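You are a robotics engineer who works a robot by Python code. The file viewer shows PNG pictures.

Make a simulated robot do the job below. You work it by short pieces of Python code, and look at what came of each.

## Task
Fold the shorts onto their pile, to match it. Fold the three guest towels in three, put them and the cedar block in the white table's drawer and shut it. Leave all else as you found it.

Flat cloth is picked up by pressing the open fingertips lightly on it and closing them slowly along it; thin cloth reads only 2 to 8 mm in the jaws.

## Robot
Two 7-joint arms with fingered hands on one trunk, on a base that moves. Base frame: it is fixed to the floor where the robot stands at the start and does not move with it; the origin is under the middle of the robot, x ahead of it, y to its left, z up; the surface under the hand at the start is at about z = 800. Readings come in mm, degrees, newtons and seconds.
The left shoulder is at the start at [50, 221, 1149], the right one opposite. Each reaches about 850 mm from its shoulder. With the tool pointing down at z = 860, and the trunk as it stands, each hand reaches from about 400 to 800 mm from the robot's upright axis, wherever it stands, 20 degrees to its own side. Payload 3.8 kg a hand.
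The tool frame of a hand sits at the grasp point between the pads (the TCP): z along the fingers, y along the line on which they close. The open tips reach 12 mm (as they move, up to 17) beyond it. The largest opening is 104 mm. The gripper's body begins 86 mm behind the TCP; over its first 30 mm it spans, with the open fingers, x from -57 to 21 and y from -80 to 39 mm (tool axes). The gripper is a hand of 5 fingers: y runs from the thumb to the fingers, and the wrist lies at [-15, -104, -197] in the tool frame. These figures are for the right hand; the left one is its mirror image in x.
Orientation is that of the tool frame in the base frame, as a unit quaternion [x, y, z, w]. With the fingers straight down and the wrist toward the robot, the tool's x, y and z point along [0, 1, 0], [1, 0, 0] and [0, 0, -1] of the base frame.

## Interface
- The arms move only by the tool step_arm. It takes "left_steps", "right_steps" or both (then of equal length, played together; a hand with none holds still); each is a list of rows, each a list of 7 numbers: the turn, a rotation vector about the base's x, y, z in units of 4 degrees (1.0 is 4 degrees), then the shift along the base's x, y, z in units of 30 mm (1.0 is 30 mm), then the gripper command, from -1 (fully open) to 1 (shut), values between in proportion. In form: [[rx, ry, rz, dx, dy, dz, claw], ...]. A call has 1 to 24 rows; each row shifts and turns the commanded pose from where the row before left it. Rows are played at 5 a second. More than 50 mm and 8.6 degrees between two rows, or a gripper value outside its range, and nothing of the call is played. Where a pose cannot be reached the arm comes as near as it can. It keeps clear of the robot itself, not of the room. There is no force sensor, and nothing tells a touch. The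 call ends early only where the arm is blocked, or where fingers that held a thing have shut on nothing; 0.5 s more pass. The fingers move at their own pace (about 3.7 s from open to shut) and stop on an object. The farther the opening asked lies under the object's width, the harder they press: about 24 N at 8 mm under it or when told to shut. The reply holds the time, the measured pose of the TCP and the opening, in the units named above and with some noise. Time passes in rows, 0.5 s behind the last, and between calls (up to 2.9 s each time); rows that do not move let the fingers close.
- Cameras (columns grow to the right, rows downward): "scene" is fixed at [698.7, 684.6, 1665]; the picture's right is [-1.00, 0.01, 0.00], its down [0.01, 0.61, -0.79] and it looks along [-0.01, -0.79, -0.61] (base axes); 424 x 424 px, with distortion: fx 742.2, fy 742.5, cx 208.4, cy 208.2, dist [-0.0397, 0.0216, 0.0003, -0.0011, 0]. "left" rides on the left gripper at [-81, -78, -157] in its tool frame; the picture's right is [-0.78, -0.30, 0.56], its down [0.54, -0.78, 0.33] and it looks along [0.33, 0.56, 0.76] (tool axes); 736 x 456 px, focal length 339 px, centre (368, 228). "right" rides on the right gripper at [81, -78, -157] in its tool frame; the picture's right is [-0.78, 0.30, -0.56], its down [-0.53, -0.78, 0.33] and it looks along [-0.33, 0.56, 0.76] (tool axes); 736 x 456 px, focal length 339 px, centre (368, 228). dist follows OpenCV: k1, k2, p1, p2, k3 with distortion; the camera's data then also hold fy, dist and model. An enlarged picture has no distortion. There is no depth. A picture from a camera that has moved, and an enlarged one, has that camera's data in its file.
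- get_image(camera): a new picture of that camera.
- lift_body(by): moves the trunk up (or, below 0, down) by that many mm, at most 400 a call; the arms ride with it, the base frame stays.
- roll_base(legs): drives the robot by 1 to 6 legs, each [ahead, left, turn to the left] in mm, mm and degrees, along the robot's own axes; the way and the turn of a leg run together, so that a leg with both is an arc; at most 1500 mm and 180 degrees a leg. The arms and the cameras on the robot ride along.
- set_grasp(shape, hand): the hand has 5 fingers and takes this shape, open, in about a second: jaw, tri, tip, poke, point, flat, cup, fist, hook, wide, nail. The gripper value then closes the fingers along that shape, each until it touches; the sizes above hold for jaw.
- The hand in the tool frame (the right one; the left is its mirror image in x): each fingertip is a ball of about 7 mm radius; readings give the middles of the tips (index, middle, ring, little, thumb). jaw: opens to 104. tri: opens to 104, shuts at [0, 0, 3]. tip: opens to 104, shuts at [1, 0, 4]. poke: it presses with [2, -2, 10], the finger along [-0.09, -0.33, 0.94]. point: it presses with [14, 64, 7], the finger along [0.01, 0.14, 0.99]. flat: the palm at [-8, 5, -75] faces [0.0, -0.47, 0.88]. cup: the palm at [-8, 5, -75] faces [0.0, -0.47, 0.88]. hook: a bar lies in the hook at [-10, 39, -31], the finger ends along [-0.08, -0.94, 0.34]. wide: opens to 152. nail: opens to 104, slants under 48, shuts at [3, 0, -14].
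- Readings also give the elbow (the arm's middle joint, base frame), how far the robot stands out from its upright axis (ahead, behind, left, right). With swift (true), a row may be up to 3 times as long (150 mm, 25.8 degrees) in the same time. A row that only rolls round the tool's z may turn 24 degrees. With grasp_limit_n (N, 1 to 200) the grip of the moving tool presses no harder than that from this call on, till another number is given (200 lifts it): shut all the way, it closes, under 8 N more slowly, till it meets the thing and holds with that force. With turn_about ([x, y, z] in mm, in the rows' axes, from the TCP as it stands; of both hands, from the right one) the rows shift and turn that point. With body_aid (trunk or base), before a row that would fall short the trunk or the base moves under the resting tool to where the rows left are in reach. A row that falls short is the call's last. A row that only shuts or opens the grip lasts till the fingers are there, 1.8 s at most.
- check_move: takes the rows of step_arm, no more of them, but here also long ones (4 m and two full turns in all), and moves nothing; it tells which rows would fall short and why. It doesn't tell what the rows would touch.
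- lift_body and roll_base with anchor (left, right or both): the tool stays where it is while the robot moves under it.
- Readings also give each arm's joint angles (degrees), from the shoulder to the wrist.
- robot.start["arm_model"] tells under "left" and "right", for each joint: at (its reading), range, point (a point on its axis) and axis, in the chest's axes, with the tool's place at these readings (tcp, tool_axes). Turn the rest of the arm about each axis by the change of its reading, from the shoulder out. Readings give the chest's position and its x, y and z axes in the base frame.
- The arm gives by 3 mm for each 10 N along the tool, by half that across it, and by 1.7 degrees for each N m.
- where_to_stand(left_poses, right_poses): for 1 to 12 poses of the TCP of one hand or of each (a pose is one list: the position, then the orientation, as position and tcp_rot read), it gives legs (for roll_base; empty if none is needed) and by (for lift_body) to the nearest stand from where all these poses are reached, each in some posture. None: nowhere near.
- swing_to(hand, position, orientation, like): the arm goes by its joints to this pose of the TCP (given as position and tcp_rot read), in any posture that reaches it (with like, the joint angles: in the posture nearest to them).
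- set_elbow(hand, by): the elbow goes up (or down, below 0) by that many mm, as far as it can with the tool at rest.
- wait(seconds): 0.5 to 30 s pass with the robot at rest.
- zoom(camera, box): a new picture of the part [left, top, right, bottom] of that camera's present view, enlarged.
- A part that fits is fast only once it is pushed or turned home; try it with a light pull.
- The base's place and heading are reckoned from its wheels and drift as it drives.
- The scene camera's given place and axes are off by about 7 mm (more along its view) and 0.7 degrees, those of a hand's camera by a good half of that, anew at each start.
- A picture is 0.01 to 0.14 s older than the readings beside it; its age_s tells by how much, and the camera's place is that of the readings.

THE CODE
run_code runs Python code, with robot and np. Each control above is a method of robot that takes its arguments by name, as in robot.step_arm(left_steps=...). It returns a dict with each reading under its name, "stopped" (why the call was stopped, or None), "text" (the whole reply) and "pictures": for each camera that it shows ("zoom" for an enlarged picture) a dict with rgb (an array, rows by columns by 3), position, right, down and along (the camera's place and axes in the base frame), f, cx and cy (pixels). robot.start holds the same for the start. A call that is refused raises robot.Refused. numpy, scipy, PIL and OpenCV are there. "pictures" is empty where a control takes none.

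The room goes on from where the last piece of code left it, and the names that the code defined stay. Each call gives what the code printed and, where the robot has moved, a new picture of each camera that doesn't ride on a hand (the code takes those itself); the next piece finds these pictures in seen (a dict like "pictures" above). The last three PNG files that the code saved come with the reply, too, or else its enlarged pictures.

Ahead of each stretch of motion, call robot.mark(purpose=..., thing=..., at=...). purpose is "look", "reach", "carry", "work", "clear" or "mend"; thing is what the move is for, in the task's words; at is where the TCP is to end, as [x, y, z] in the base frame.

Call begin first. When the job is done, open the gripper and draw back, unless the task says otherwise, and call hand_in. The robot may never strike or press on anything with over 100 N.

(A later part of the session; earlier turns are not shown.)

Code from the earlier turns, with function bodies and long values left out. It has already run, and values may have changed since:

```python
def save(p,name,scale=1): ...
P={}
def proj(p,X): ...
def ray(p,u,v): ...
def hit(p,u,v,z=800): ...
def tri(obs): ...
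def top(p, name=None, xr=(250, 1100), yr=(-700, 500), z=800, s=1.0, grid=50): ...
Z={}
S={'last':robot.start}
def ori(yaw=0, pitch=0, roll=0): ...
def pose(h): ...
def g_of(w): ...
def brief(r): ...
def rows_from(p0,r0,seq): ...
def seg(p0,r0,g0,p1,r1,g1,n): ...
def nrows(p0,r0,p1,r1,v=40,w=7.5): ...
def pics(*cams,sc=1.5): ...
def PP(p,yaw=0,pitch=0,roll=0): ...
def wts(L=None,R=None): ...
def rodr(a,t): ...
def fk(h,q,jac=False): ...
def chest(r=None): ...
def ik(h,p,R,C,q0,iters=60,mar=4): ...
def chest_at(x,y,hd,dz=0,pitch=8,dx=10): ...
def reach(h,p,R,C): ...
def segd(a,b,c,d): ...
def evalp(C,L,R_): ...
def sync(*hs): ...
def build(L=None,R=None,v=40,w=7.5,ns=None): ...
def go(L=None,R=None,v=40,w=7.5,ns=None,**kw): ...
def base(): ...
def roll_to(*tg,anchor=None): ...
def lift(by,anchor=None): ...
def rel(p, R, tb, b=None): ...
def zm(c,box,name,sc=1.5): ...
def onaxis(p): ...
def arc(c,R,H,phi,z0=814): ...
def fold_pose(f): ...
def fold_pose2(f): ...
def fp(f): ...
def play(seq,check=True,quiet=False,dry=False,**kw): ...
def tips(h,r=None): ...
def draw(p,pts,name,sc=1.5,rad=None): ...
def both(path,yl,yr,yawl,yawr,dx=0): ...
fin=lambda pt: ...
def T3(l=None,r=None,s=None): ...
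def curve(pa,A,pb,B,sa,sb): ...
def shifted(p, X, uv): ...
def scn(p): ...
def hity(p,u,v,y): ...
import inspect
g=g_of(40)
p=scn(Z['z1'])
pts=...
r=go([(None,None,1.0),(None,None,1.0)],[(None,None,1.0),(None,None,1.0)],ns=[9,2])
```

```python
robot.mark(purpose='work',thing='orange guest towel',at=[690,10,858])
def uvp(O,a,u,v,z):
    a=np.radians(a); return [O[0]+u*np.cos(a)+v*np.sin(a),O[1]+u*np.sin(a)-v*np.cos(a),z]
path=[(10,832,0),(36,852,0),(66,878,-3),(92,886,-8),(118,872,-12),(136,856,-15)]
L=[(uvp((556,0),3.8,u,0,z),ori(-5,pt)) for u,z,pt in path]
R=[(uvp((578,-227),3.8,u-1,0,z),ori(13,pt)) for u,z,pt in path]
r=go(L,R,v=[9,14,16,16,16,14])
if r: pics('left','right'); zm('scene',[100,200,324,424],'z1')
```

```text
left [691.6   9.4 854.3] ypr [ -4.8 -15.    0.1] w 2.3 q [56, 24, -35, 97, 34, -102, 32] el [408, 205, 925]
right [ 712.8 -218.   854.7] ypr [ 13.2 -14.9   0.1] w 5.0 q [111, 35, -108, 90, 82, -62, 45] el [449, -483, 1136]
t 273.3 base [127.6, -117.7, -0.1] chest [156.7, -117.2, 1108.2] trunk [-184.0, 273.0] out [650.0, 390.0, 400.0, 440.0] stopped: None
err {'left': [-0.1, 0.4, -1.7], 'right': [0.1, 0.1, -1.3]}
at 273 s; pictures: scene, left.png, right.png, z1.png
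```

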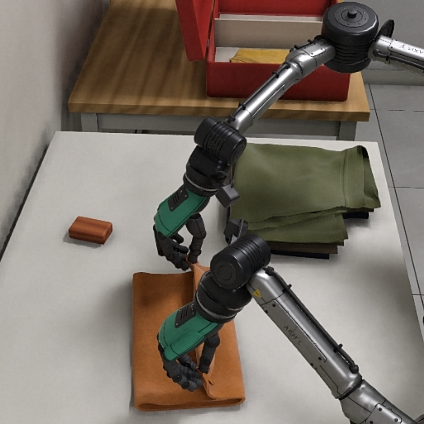

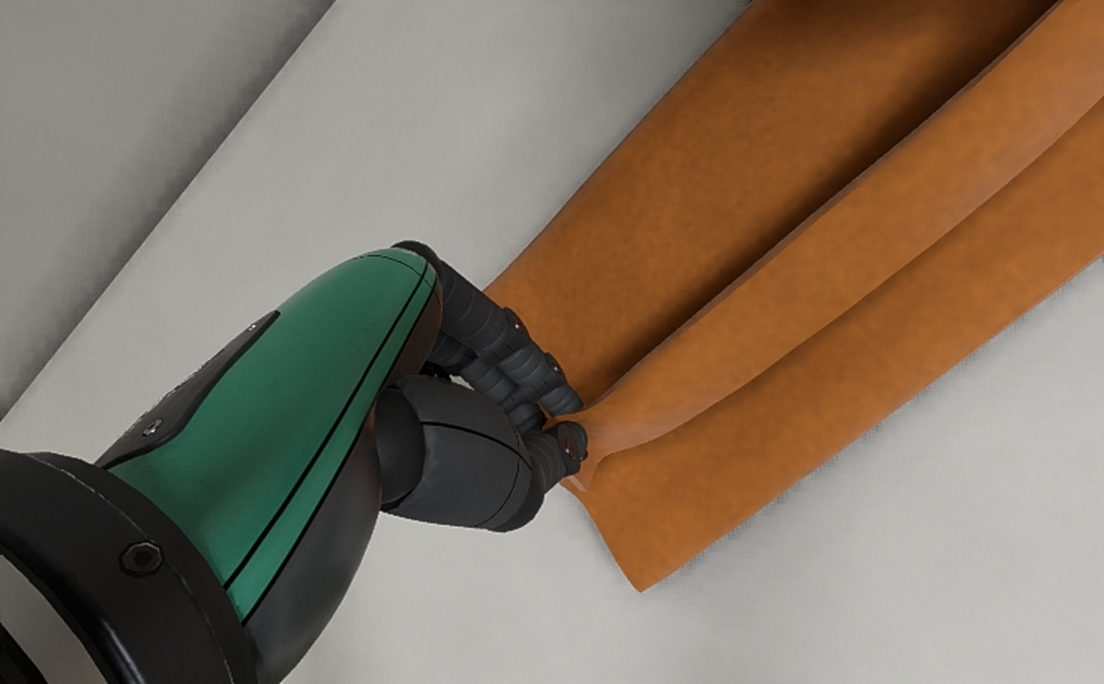

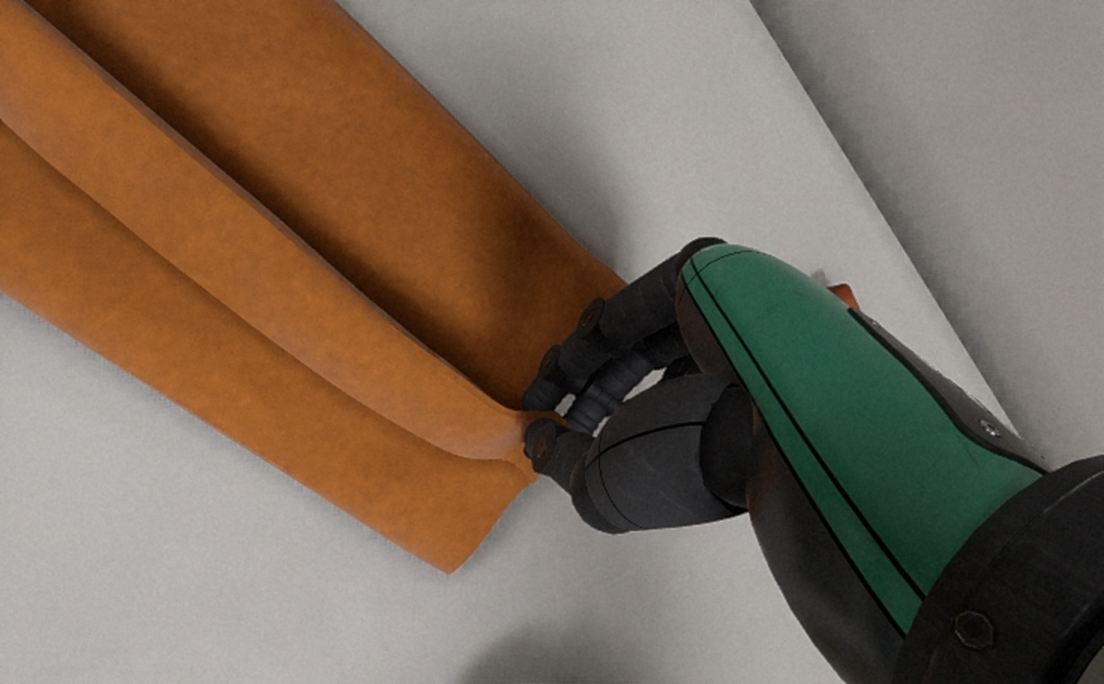

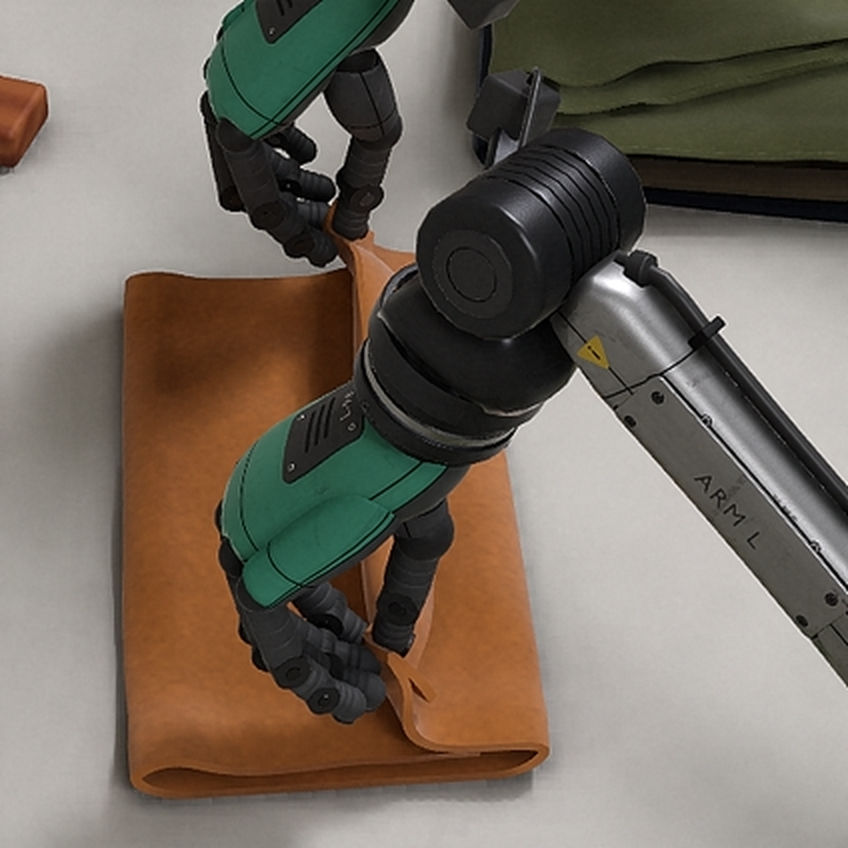

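```python
p=scn(Z['z1'])
for k,(u,v,z) in {'nearfoldL':(549,755,812),'farfoldL':(130,778,812),'farfoldR':(125,280,814)}.items(): print(k,hit(p,u/2,v/2,z).round(1))
for k,(u,v,z) in {'nearfoldR':(450,574,814),'nf2':(2,297,814)}.items(): print('right',k,hit(P['right'],u/1.5,v/1.5,z).round(1))
for k,(u,v,z) in {'nearfoldL':(640,592,814),'nf2':(1100,256,814)}.items(): print('left',k,hit(P['left'],u/1.5,v/1.5,z).round(1))
E=[(547,745),(520,748),(470,752),(425,748),(408,735),(398,700),(385,660),(368,635)]
Q=np.array([hity(p,u/2,v/2,27) for u,v in E]); print(Q.round(0), np.linalg.norm(np.diff(Q,axis=0),axis=1).sum())
zm('scene',[170,340,270,424],'z2')
```

```text
nearfoldL [626.7  24.1 812. ]
farfoldL [782.8  32.9 812. ]
farfoldR [ 803.4 -237.4  814. ]
right nearfoldR [ 654.3 -237.9  814. ]
right nf2 [633.1 -64.6 814. ]
left nearfoldL [628.6  29.7 814. ]
left nf2 [ 645.4 -160.8  814. ]
[[628.  27. 822.]
 [638.  27. 820.]
 [656.  27. 818.]
 [673.  27. 820.]
 [680.  27. 828.]
 [683.  27. 848.]
 [688.  27. 870.]
 [694.  27. 884.]] 113.68779671636551
at 273 s; pictures: z2.png
```

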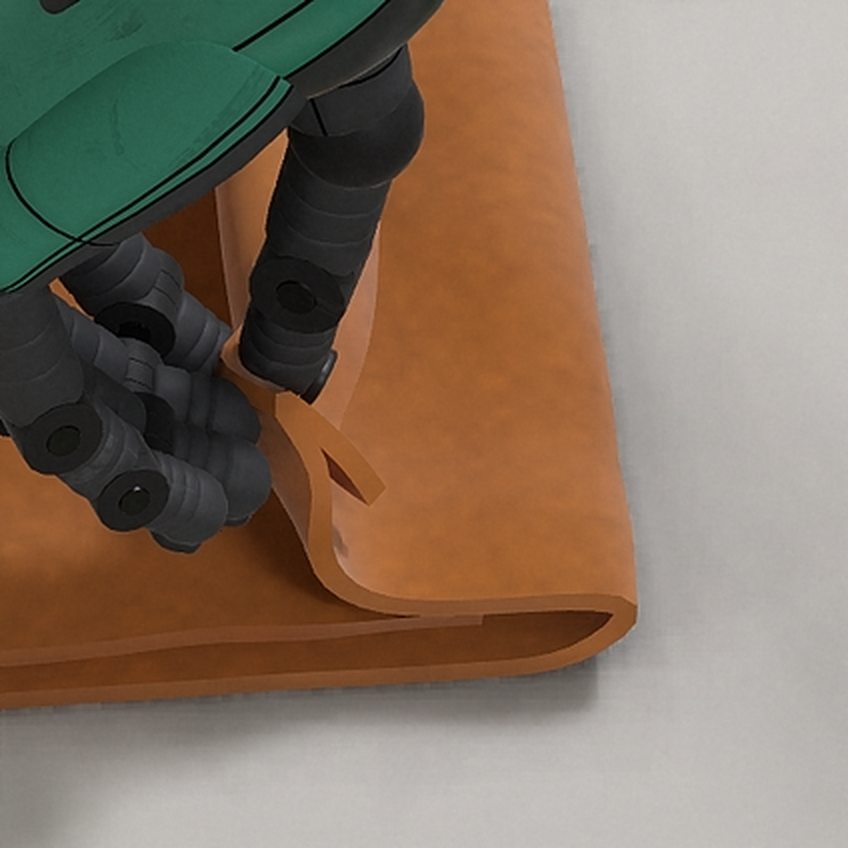

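```python
robot.mark(purpose='work',thing='orange guest towel',at=[738,12,834])
path=[(160,842,-15),(183,834,-15)]
L=[(uvp((556,0),3.8,u,0,z),ori(-5,pt)) for u,z,pt in path]
R=[(uvp((578,-227),3.8,u-1,0,z),ori(13,pt)) for u,z,pt in path]
r=go(L,R,v=[12,10])
if r: pics('left','right'); zm('scene',[100,200,324,424],'z1')
```

```text
left [738.4  12.8 832. ] ypr [ -5.  -15.    0.1] w 2.3 q [60, 20, -36, 84, 33, -95, 26] el [423, 188, 936]
right [ 759.7 -215.1  832.4] ypr [ 13.2 -14.8   0.2] w 5.0 q [106, 28, -106, 75, 84, -60, 37] el [467, -450, 1115]
t 275.1 base [127.7, -117.7, -0.1] chest [156.7, -117.2, 1108.2] trunk [-184.0, 273.0] out [700.0, 390.0, 380.0, 410.0] stopped: None
err {'left': [-0.2, 0.7, -2.0], 'right': [0.1, -0.2, -1.6]}
at 275 s; pictures: scene, left.png, right.png, z1.png
```

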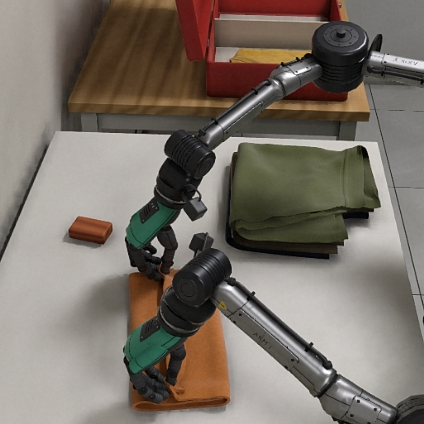

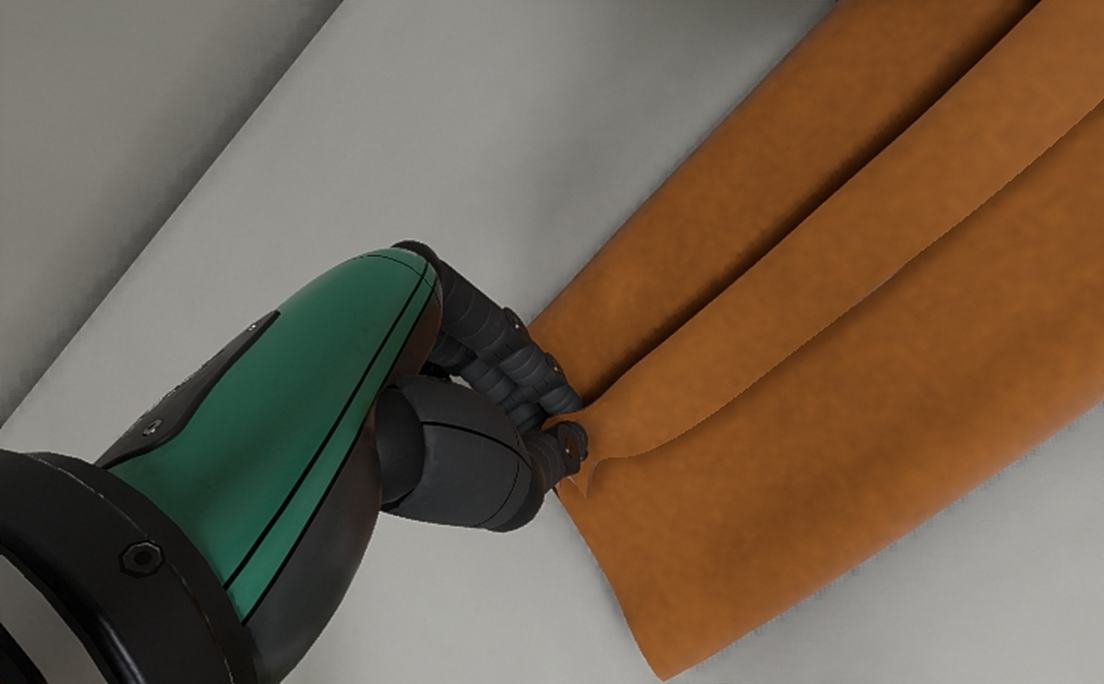

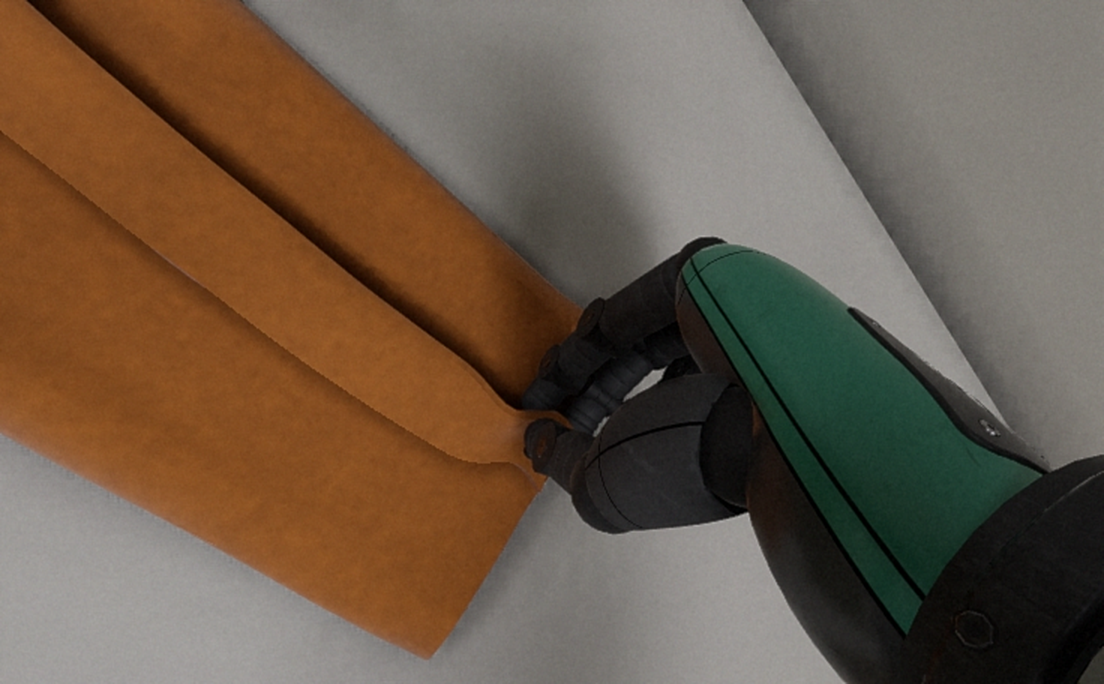

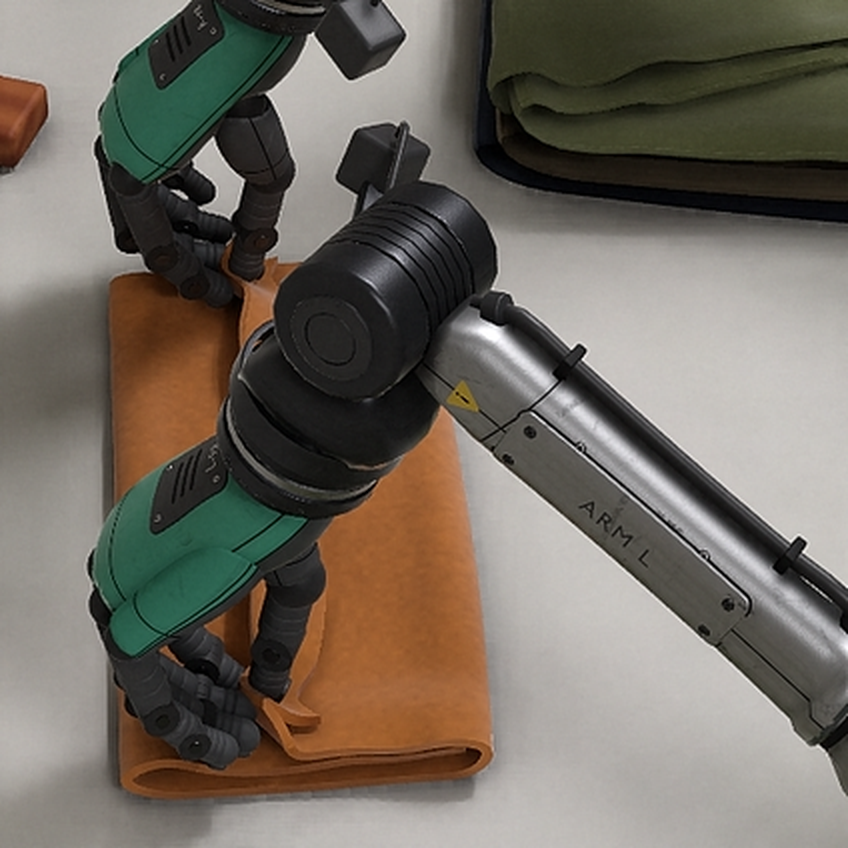

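```python
robot.mark(purpose='clear',thing='orange guest towel',at=[752,13,842])
g=g_of(56)
L=[(uvp((556,0),3.8,196,0,840),ori(-5,2),g)]
R=[(uvp((578,-227),3.8,195,0,840),ori(13,2),g)]
r=go(L,R,ns=[10])
if r: pics('left','right'); zm('scene',[100,200,324,424],'z1')
```

```text
left [751.9  12.8 837.9] ypr [-4.8  1.9 -0. ] w 53.8 q [52, 25, -36, 97, 24, -82, 31] el [391, 214, 912]
right [ 773.  -214.2  838.8] ypr [13.1  1.9  0. ] w 54.3 q [108, 36, -110, 89, 63, -47, 56] el [450, -485, 1119]
t 277.6 base [127.7, -117.7, -0.1] chest [156.8, -117.2, 1108.6] trunk [-184.0, 273.0] out [710.0, 390.0, 410.0, 440.0] stopped: None
err {'left': [0.3, -0.2, -2.1], 'right': [0.4, -0.1, -1.2]}
at 278 s; pictures: scene, left.png, right.png, z1.png
```

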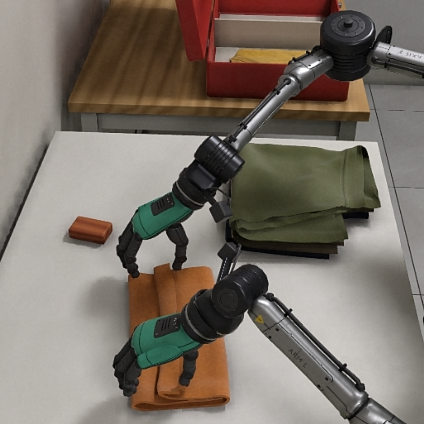

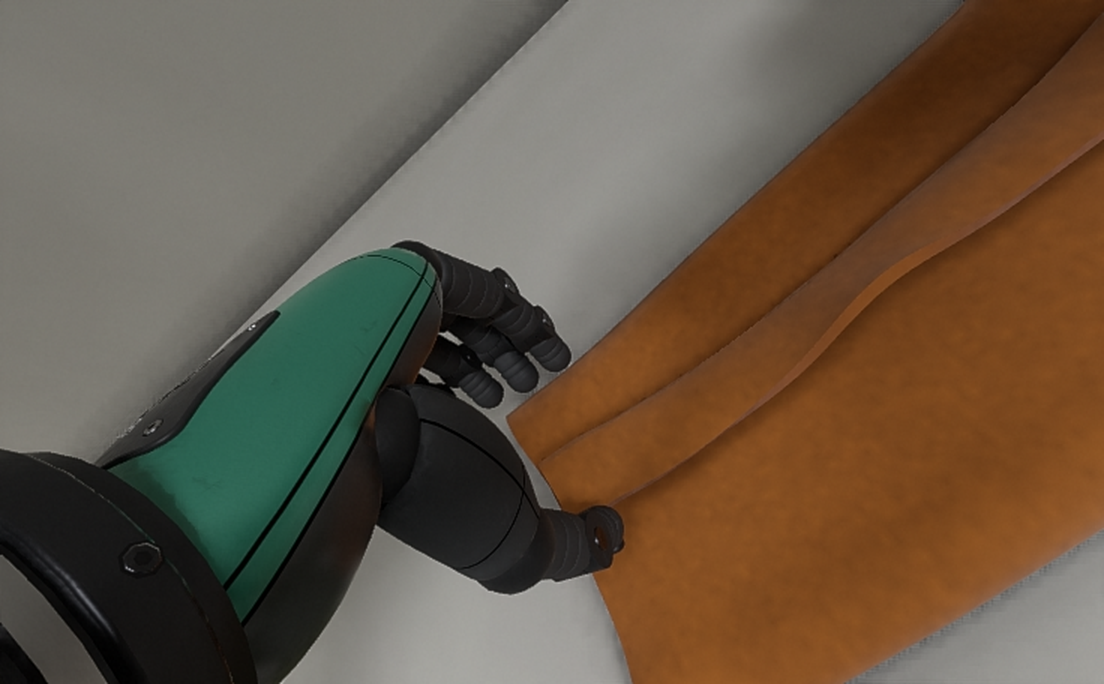

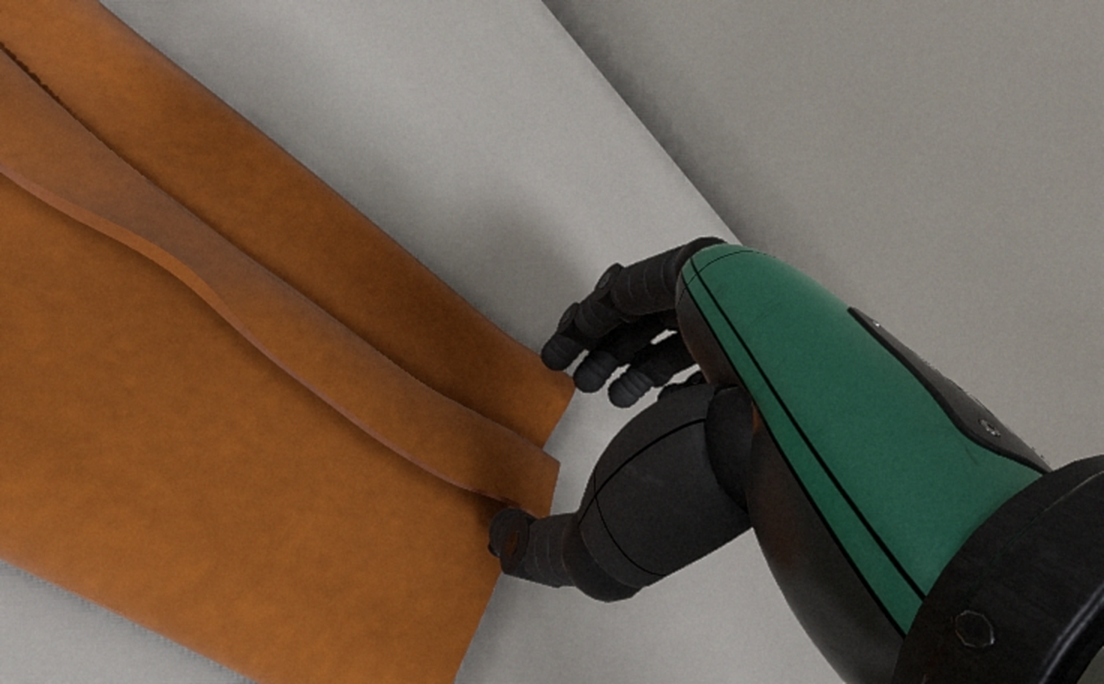

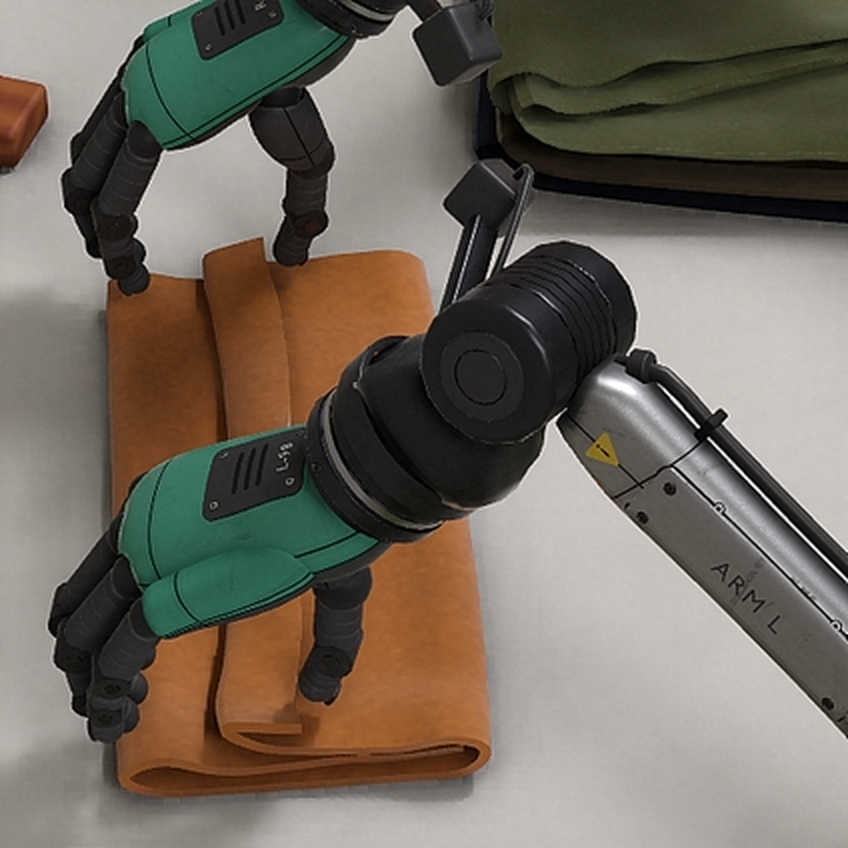

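```python
p=scn(Z['z1'])
for k,(u,v) in {'hem edge':(303,728),'hem apex':(218,722),'flap below':(303,752),'flap mid':(360,750),'base':(360,783),'loop top':(170,768)}.items(): print(k,hity(p,u/2,v/2,28).round(1))
for k,(u,v) in {'hemR edge':(262,238),'hemR apex':(204,255),'flapR':(340,252)}.items(): print(k,hity(p,u/2,v/2,-238).round(1))
print(tips('left').round(0)[[0,4]],tips('right').round(0)[[0,4]])
zm('scene',[130,340,230,424],'z2'); zm('scene',[130,240,210,320],'z3')
```

```text
hem edge [718.2  28.  833.9]
hem apex [749.3  28.  837.7]
flap below [718.5  28.  820. ]
flap mid [697.3  28.  820.9]
base [697.5  28.  801.4]
loop top [768.2  28.  811.3]
hemR edge [ 741.4 -238.   837.9]
hemR apex [ 767.4 -238.   828.1]
flapR [ 707.  -238.   829.3]
[[787.   4. 834.]
 [716.  16. 834.]] [[ 806. -201.  836.]
 [ 738. -222.  834.]]
at 278 s; pictures: z2.png, z3.png
```

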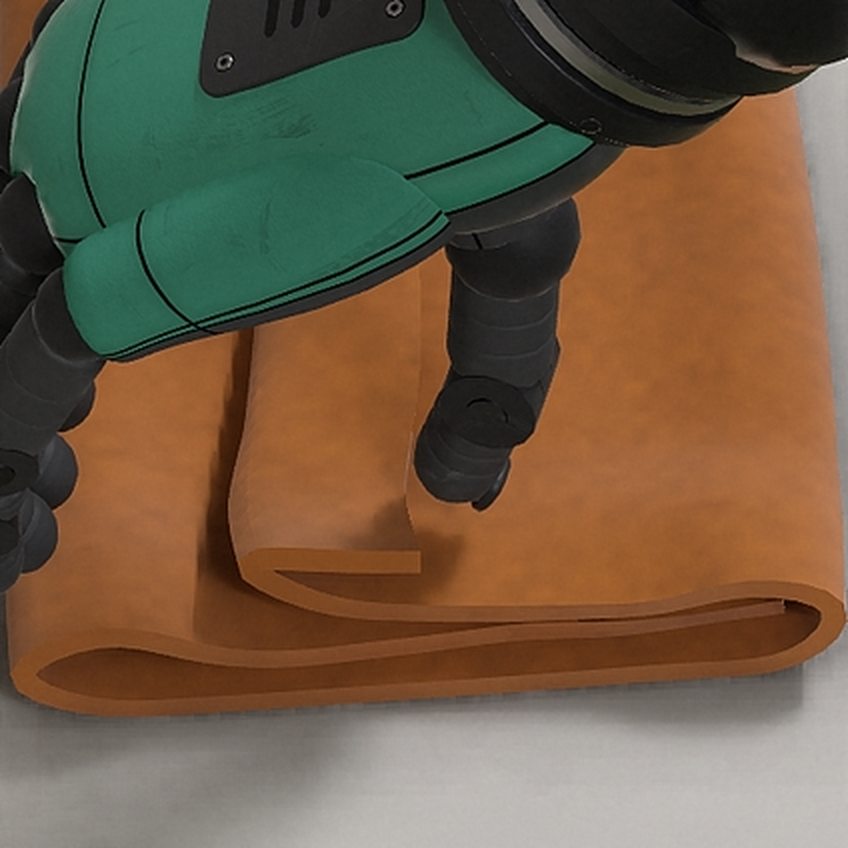

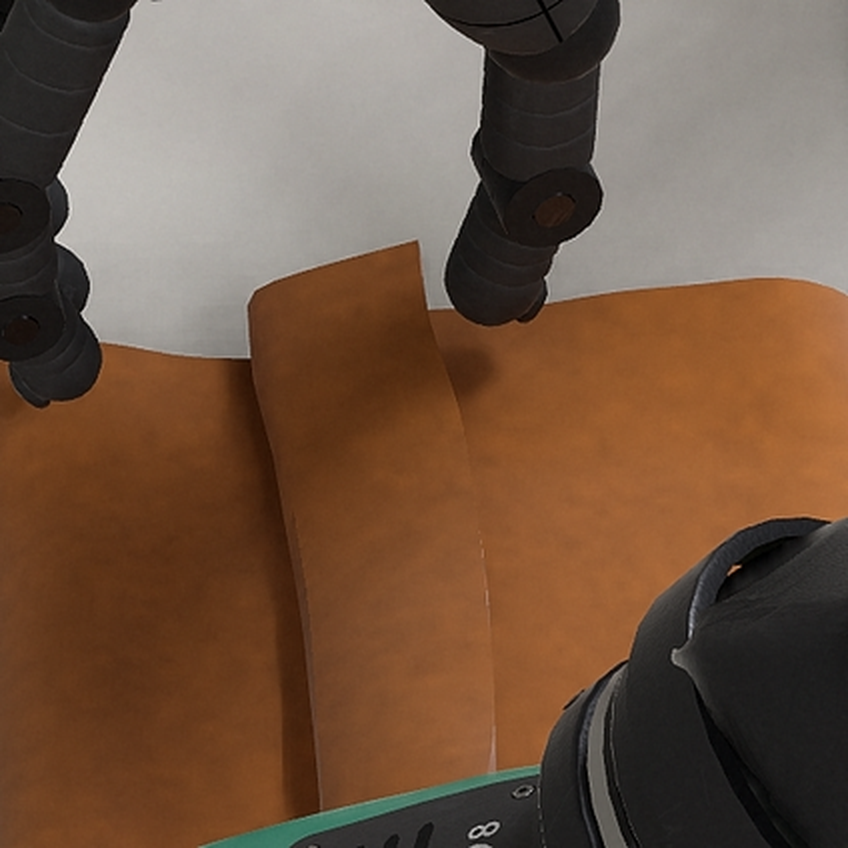

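```python
robot.mark(purpose='work',thing='orange guest towel',at=[815,14,880])
def tcp_for(tip,R,loc): return np.array(tip,float)-R.apply(loc)
TL=np.array(S['last']['left_fingertips'])[4]; TR=np.array(S['last']['right_fingertips'])[4]
path=[(-5,827,12),(9,827,20),(16,838,22),(30,848,22),(50,850,22),(70,860,22)]
L=[];R=[]
for u,z,pt in path:
    Rl=ori(-7,pt);Rr=ori(15,pt)
    L.append((tcp_for(uvp((716,12),3.8,u,0,z),Rl,TL),Rl)); R.append((tcp_for(uvp((738,-218),3.8,u,0,z),Rr,TR),Rr))
print([l[0].round(0).tolist() for l in L])
r=go(L,R,v=[6,6,7,9,10,12])
if r: pics('left','right'); zm('scene',[100,200,324,424],'z1')
```

```text
[[745.0, 7.0, 837.0], [758.0, 8.0, 842.0], [764.0, 9.0, 854.0], [778.0, 10.0, 864.0], [798.0, 11.0, 866.0], [818.0, 13.0, 876.0]]
left [818.2  12.8 874.9] ypr [-7.1 21.9  0.1] w 54.2 q [52, 26, -36, 94, 16, -61, 32] el [390, 218, 911]
right [ 840.  -205.3  875.4] ypr [15.  21.7 -0.1] w 54.6 q [105, 36, -108, 86, 37, -35, 72] el [451, -485, 1106]
t 280.9 base [127.7, -117.7, -0.1] chest [157.2, -117.5, 1107.3] trunk [-184.0, 273.0] out [760.0, 390.0, 410.0, 440.0] stopped: None
err {'left': [0.4, 0.2, -1.4], 'right': [1.0, -0.3, -1.1]}
at 281 s; pictures: scene, left.png, right.png, z1.png
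```

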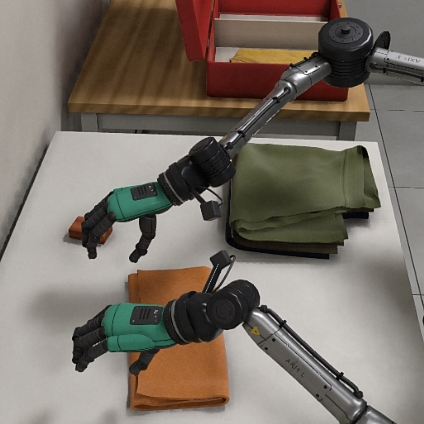

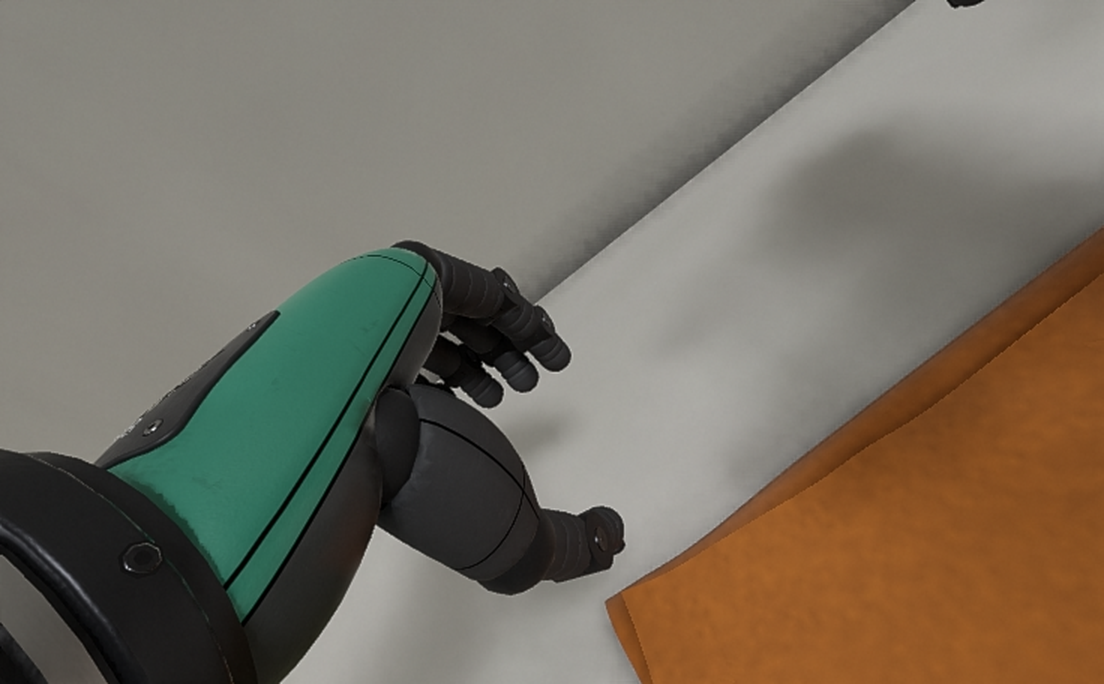

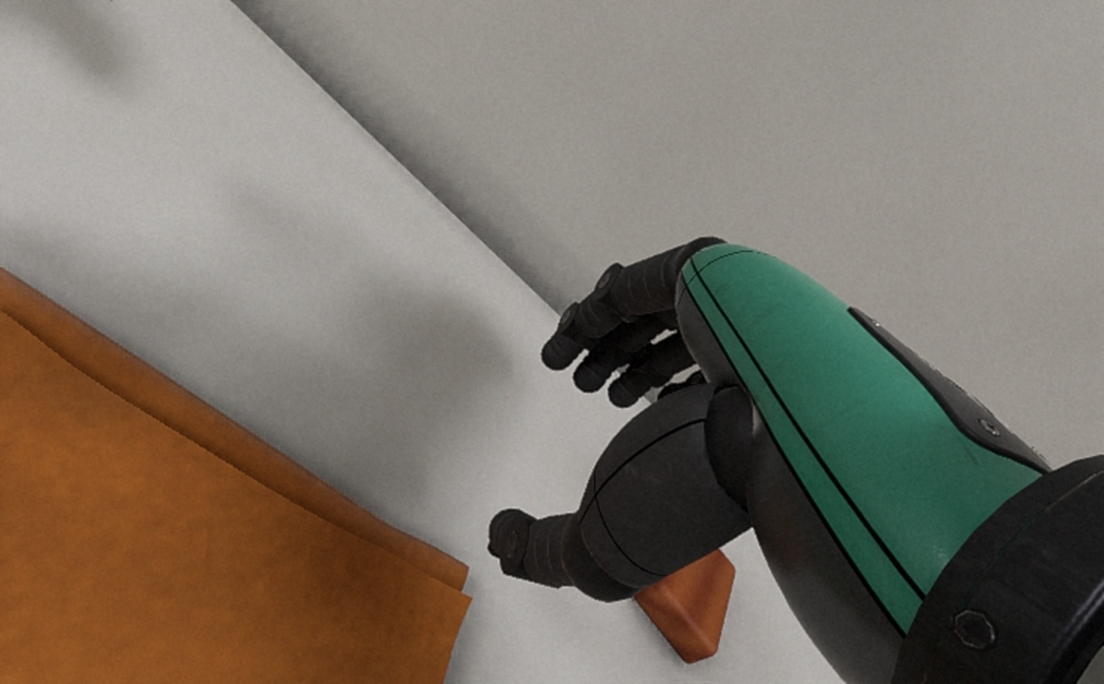

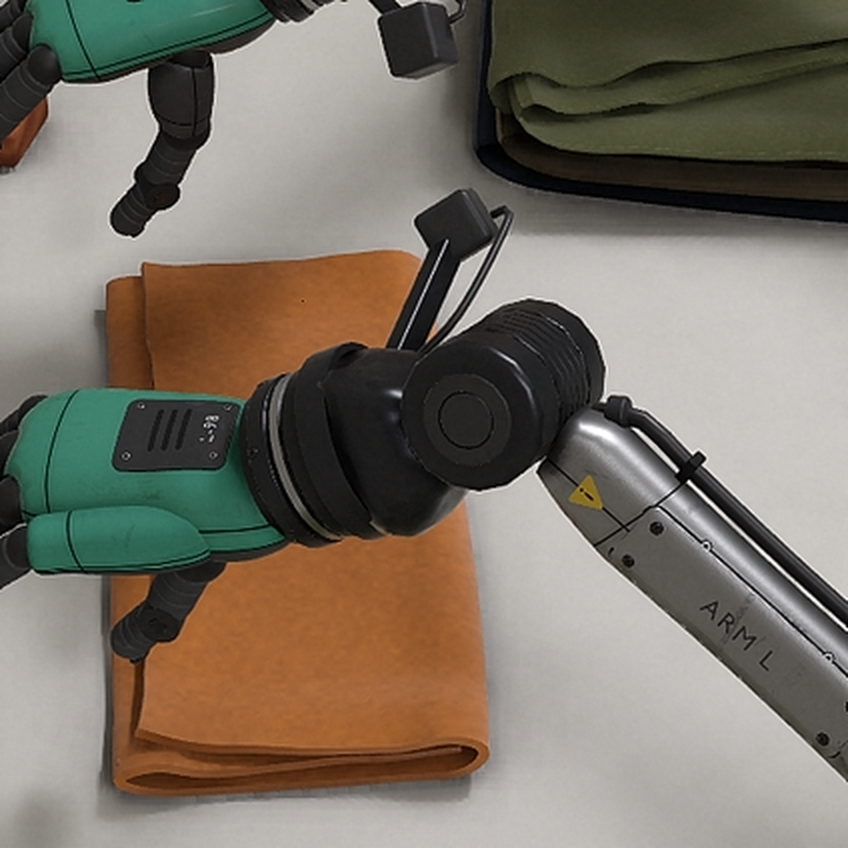

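```python
import os
print([ (f,int(os.path.getmtime(f))%100000) for f in sorted(os.listdir('.'),key=os.path.getmtime) if f.endswith('.png')])
print(list(Z.keys()),list(P.keys()))
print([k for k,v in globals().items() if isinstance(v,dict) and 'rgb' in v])
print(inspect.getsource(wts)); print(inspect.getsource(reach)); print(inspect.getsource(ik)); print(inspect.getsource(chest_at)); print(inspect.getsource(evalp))
```

```text
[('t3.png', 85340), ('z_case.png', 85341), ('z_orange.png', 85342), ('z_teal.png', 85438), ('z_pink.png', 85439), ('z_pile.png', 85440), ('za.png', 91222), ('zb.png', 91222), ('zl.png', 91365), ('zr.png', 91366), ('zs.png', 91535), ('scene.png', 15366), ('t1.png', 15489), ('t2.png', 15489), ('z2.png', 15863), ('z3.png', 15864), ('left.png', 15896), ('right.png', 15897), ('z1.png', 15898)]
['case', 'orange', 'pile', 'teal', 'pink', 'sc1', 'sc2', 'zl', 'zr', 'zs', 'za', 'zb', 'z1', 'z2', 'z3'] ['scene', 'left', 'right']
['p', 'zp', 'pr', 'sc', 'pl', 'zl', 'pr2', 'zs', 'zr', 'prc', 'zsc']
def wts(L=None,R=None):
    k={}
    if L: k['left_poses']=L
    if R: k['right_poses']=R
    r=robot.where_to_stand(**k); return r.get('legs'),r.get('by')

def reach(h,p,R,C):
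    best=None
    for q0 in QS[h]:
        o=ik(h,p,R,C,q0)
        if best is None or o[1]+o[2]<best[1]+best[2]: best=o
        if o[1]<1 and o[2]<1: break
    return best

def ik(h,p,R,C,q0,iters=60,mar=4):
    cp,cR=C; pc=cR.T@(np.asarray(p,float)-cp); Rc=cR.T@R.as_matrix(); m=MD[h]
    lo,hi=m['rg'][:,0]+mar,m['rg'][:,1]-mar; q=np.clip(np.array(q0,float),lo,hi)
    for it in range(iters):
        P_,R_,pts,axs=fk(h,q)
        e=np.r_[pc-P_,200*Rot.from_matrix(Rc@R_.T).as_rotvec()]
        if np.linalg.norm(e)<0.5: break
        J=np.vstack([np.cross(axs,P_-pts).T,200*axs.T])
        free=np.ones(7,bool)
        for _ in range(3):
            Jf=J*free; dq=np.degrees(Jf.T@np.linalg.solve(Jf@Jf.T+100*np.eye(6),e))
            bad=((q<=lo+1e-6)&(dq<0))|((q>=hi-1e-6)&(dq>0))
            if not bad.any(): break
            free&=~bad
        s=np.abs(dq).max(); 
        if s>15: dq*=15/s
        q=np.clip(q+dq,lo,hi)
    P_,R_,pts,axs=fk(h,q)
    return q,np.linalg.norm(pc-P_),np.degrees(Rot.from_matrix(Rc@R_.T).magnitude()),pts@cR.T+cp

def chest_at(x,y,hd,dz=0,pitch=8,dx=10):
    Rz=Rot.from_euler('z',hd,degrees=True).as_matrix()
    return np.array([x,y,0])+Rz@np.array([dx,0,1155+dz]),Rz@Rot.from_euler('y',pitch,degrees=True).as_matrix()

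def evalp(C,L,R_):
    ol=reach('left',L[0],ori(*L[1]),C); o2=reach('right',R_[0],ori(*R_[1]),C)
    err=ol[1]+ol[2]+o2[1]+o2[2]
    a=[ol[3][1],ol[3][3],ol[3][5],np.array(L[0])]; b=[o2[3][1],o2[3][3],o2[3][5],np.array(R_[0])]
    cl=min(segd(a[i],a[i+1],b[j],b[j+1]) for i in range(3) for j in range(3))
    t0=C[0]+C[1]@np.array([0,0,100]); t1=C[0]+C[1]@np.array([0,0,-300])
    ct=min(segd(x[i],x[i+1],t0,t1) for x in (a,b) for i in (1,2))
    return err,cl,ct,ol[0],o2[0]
at 281 s; pictures: none, as the robot has not moved
```

```python
save(Z['teal'],'a.png',1.5); save(Z['pink'],'b.png',1.5)
print(Z['teal']['position'],Z['pink']['position'])
save(robot.start['pictures']['left'],'c.png',1.5); print(robot.start['pictures']['left']['position'])
```

```text
[ 512.1  119.  1301.3] [ 512.1  119.  1301.3]
[ 485.7  -30.4 1168.7]
at 281 s; pictures: a.png, b.png, c.png
```

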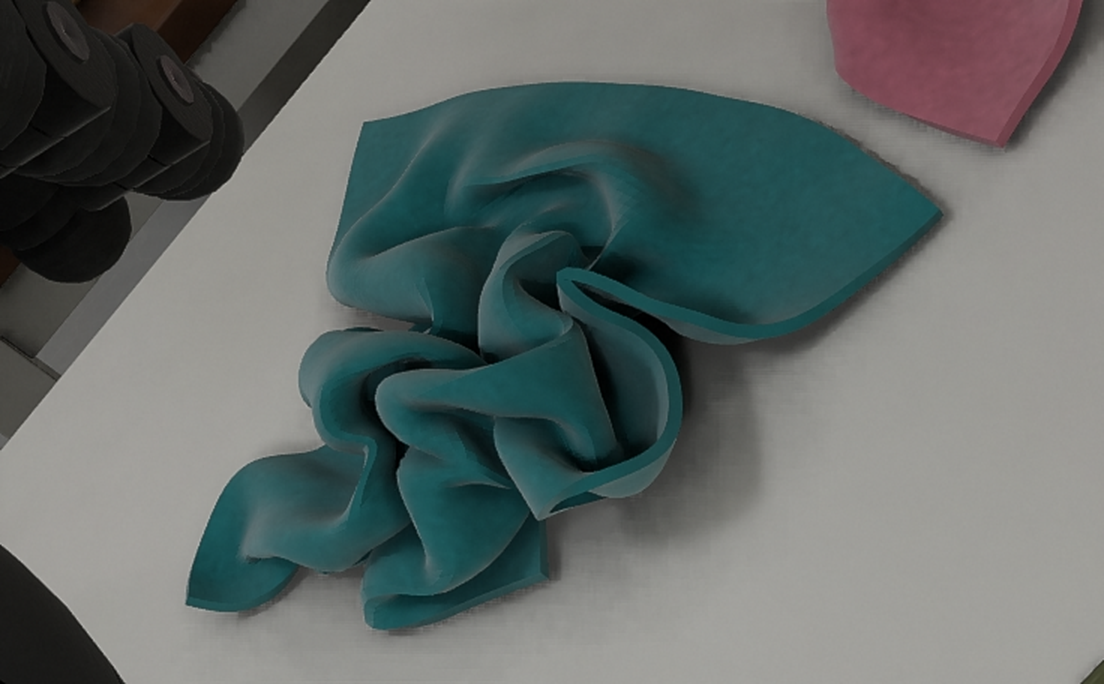

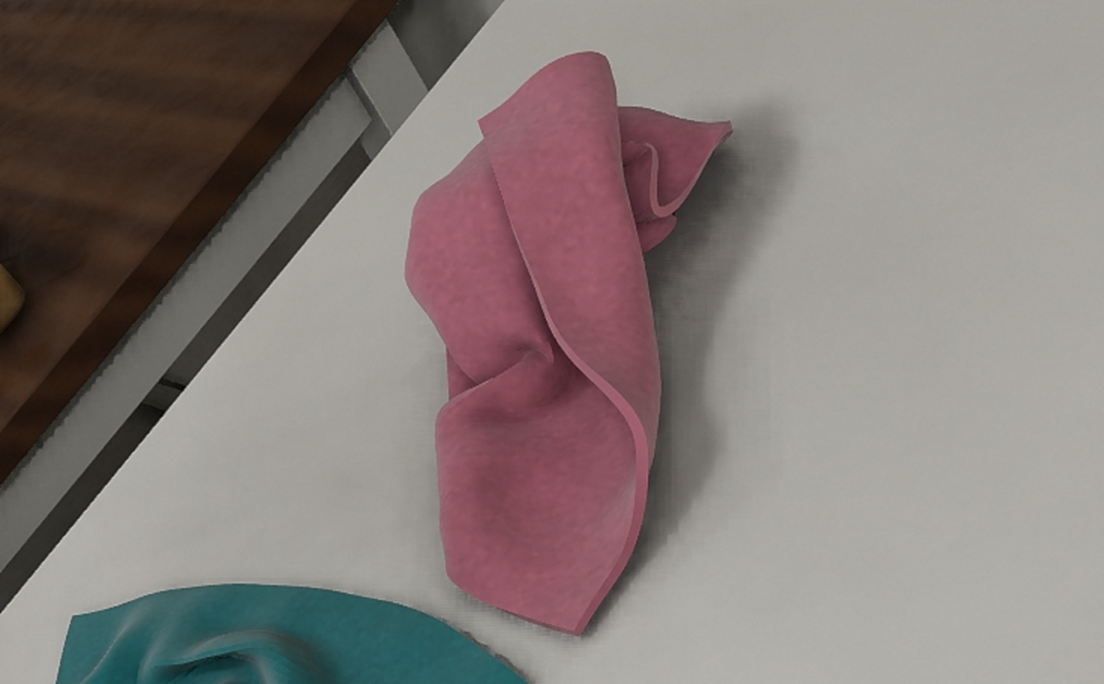

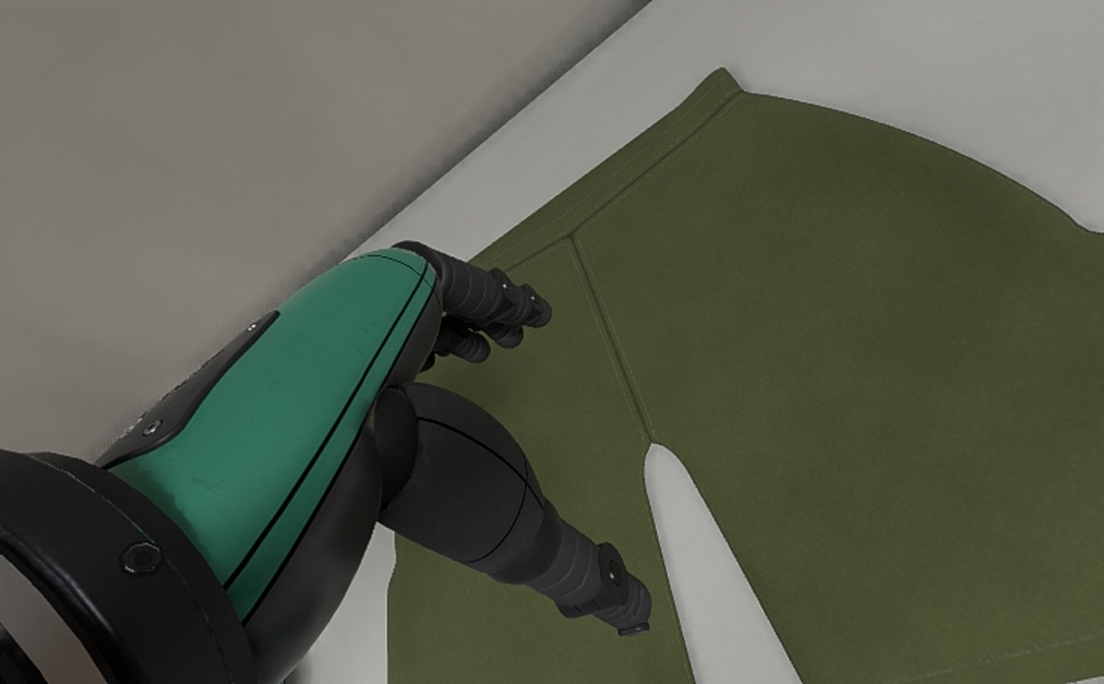

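```python
p=Z['teal']
for k,(u,v) in {'C2':(365,122),'s1':(410,113),'s2':(460,92),'s3':(560,82),'s4':(700,90),'s5':(820,120),'s6':(880,165),'C1':(942,213),'l1':(870,272),'l2':(790,325),'C2l1':(350,190),'C2l2':(330,265)}.items(): print(k,hit(p,u/1.5,v/1.5,806).round(0))
p=Z['pink']
for k,(u,v) in {'P1':(580,632),'s1':(510,608),'s2':(450,580),'s3':(438,500),'s4':(438,420),'dark1':(0,470),'dark2':(395,0),'white1':(0,610),'white2':(505,0)}.items(): print(k,hit(p,u/1.5,v/1.5,806).round(0))
top(Z['teal'],'t1.png',xr=(380,850),yr=(450,900),z=806,s=1.8)
top(Z['pink'],'t2.png',xr=(650,1120),yr=(450,900),z=810,s=1.8)
```

```text
C2 [652. 778. 806.]
s1 [663. 757. 806.]
s2 [679. 739. 806.]
s3 [698. 694. 806.]
s4 [713. 630. 806.]
s5 [717. 576. 806.]
s6 [709. 544. 806.]
C1 [701. 512. 806.]
l1 [675. 522. 806.]
l2 [648. 535. 806.]
C2l1 [623. 758. 806.]
C2l2 [592. 740. 806.]
P1 [730. 509. 806.]
s1 [730. 545. 806.]
s2 [734. 580. 806.]
s3 [769. 614. 806.]
s4 [808. 645. 806.]
dark1 [715. 923. 806.]
dark2 [1081.  890.  806.]
white1 [637. 834. 806.]
white2 [1074.  801.  806.]
at 281 s; pictures: t1.png, t2.png
```

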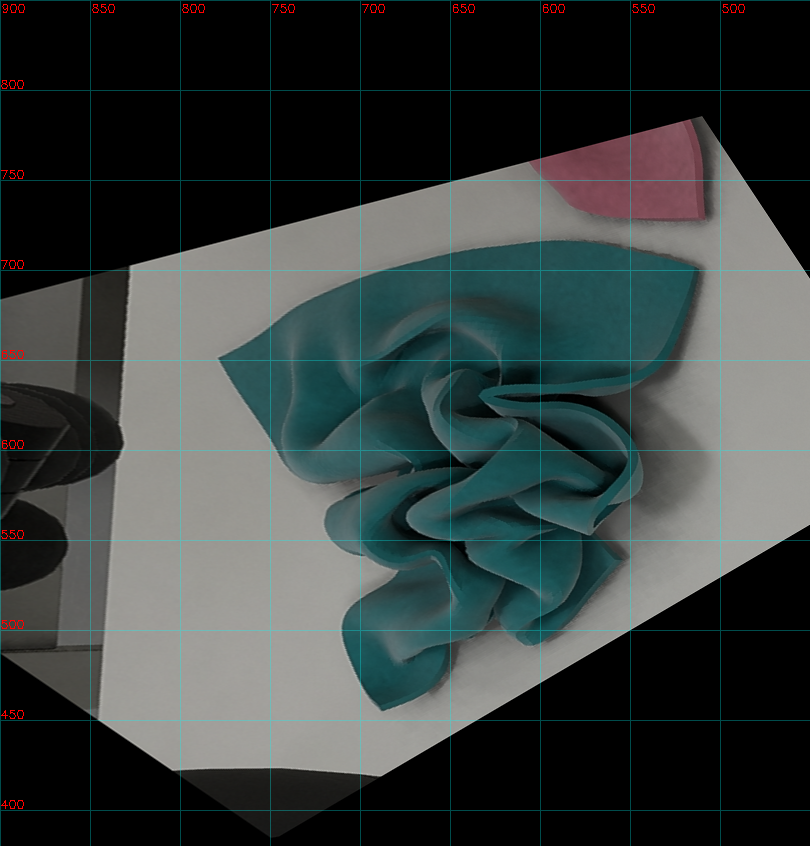

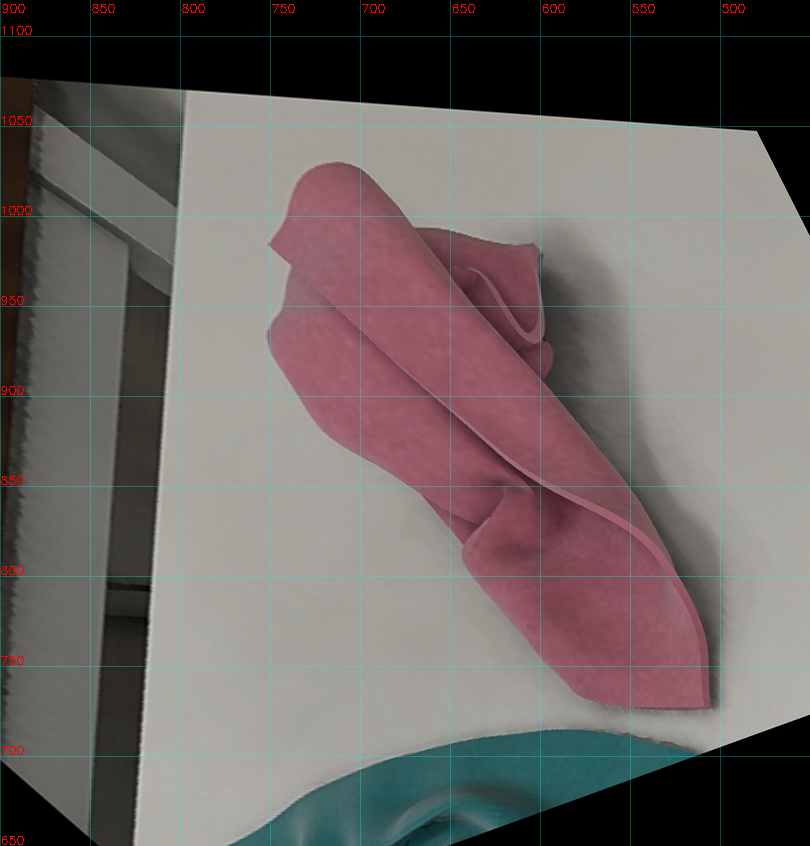

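```python
tb=(50,620,0)
robot.mark(purpose='reach',thing='teal guest towel',at=[678,545,935])
g=g_of(40)
pl,Rl=rel([620,795,935],ori(0,0),tb); pr,Rr=rel([672,540,935],ori(-12,0),tb)
print(pl,pr)
r=go([(pl,Rl,g)],[(pr,Rr,g)],v=22)
if r:
    roll_to(tb)
    pics('left','right')
```

```text
[698.0045643   56.30489629 935.        ] [ 749.55942637 -198.7854724   935.        ]
left [698.5  57.1 933.5] ypr [ 0.  -0.2  0.2] w 40.6 q [56, 32, -28, 111, 32, -101, 35] el [393, 245, 937]
right [ 749.9 -198.7  933.6] ypr [-12.   -0.3  -0.2] w 40.1 q [115, 30, -103, 92, 66, -75, 79] el [457, -460, 1159]
t 282.7 base [127.6, -117.6, -0.1] chest [156.7, -117.2, 1108.8] trunk [-184.0, 273.0] out [680.0, 390.0, 440.0, 420.0] stopped: None
err {'left': [0.5, 0.8, -1.5], 'right': [0.3, 0.1, -1.4]}
left [610.  812.7 933.2] ypr [ 1.1 -0.2  0.3] w 40.7 q [56, 32, -28, 111, 32, -100, 34] el [301, 994, 937]
right [666.5 558.4 933.8] ypr [-10.7  -0.2  -0.3] w 40.7 q [115, 30, -103, 92, 66, -75, 79] el [379, 291, 1159]
t 287.6 base [43.5, 630.5, 1.3] chest [71.6, 627.5, 1109.1] trunk [-184.0, 272.0] out [680.0, 390.0, 440.0, 420.0] stopped: None
at 288 s; pictures: scene, left.png, right.png
```

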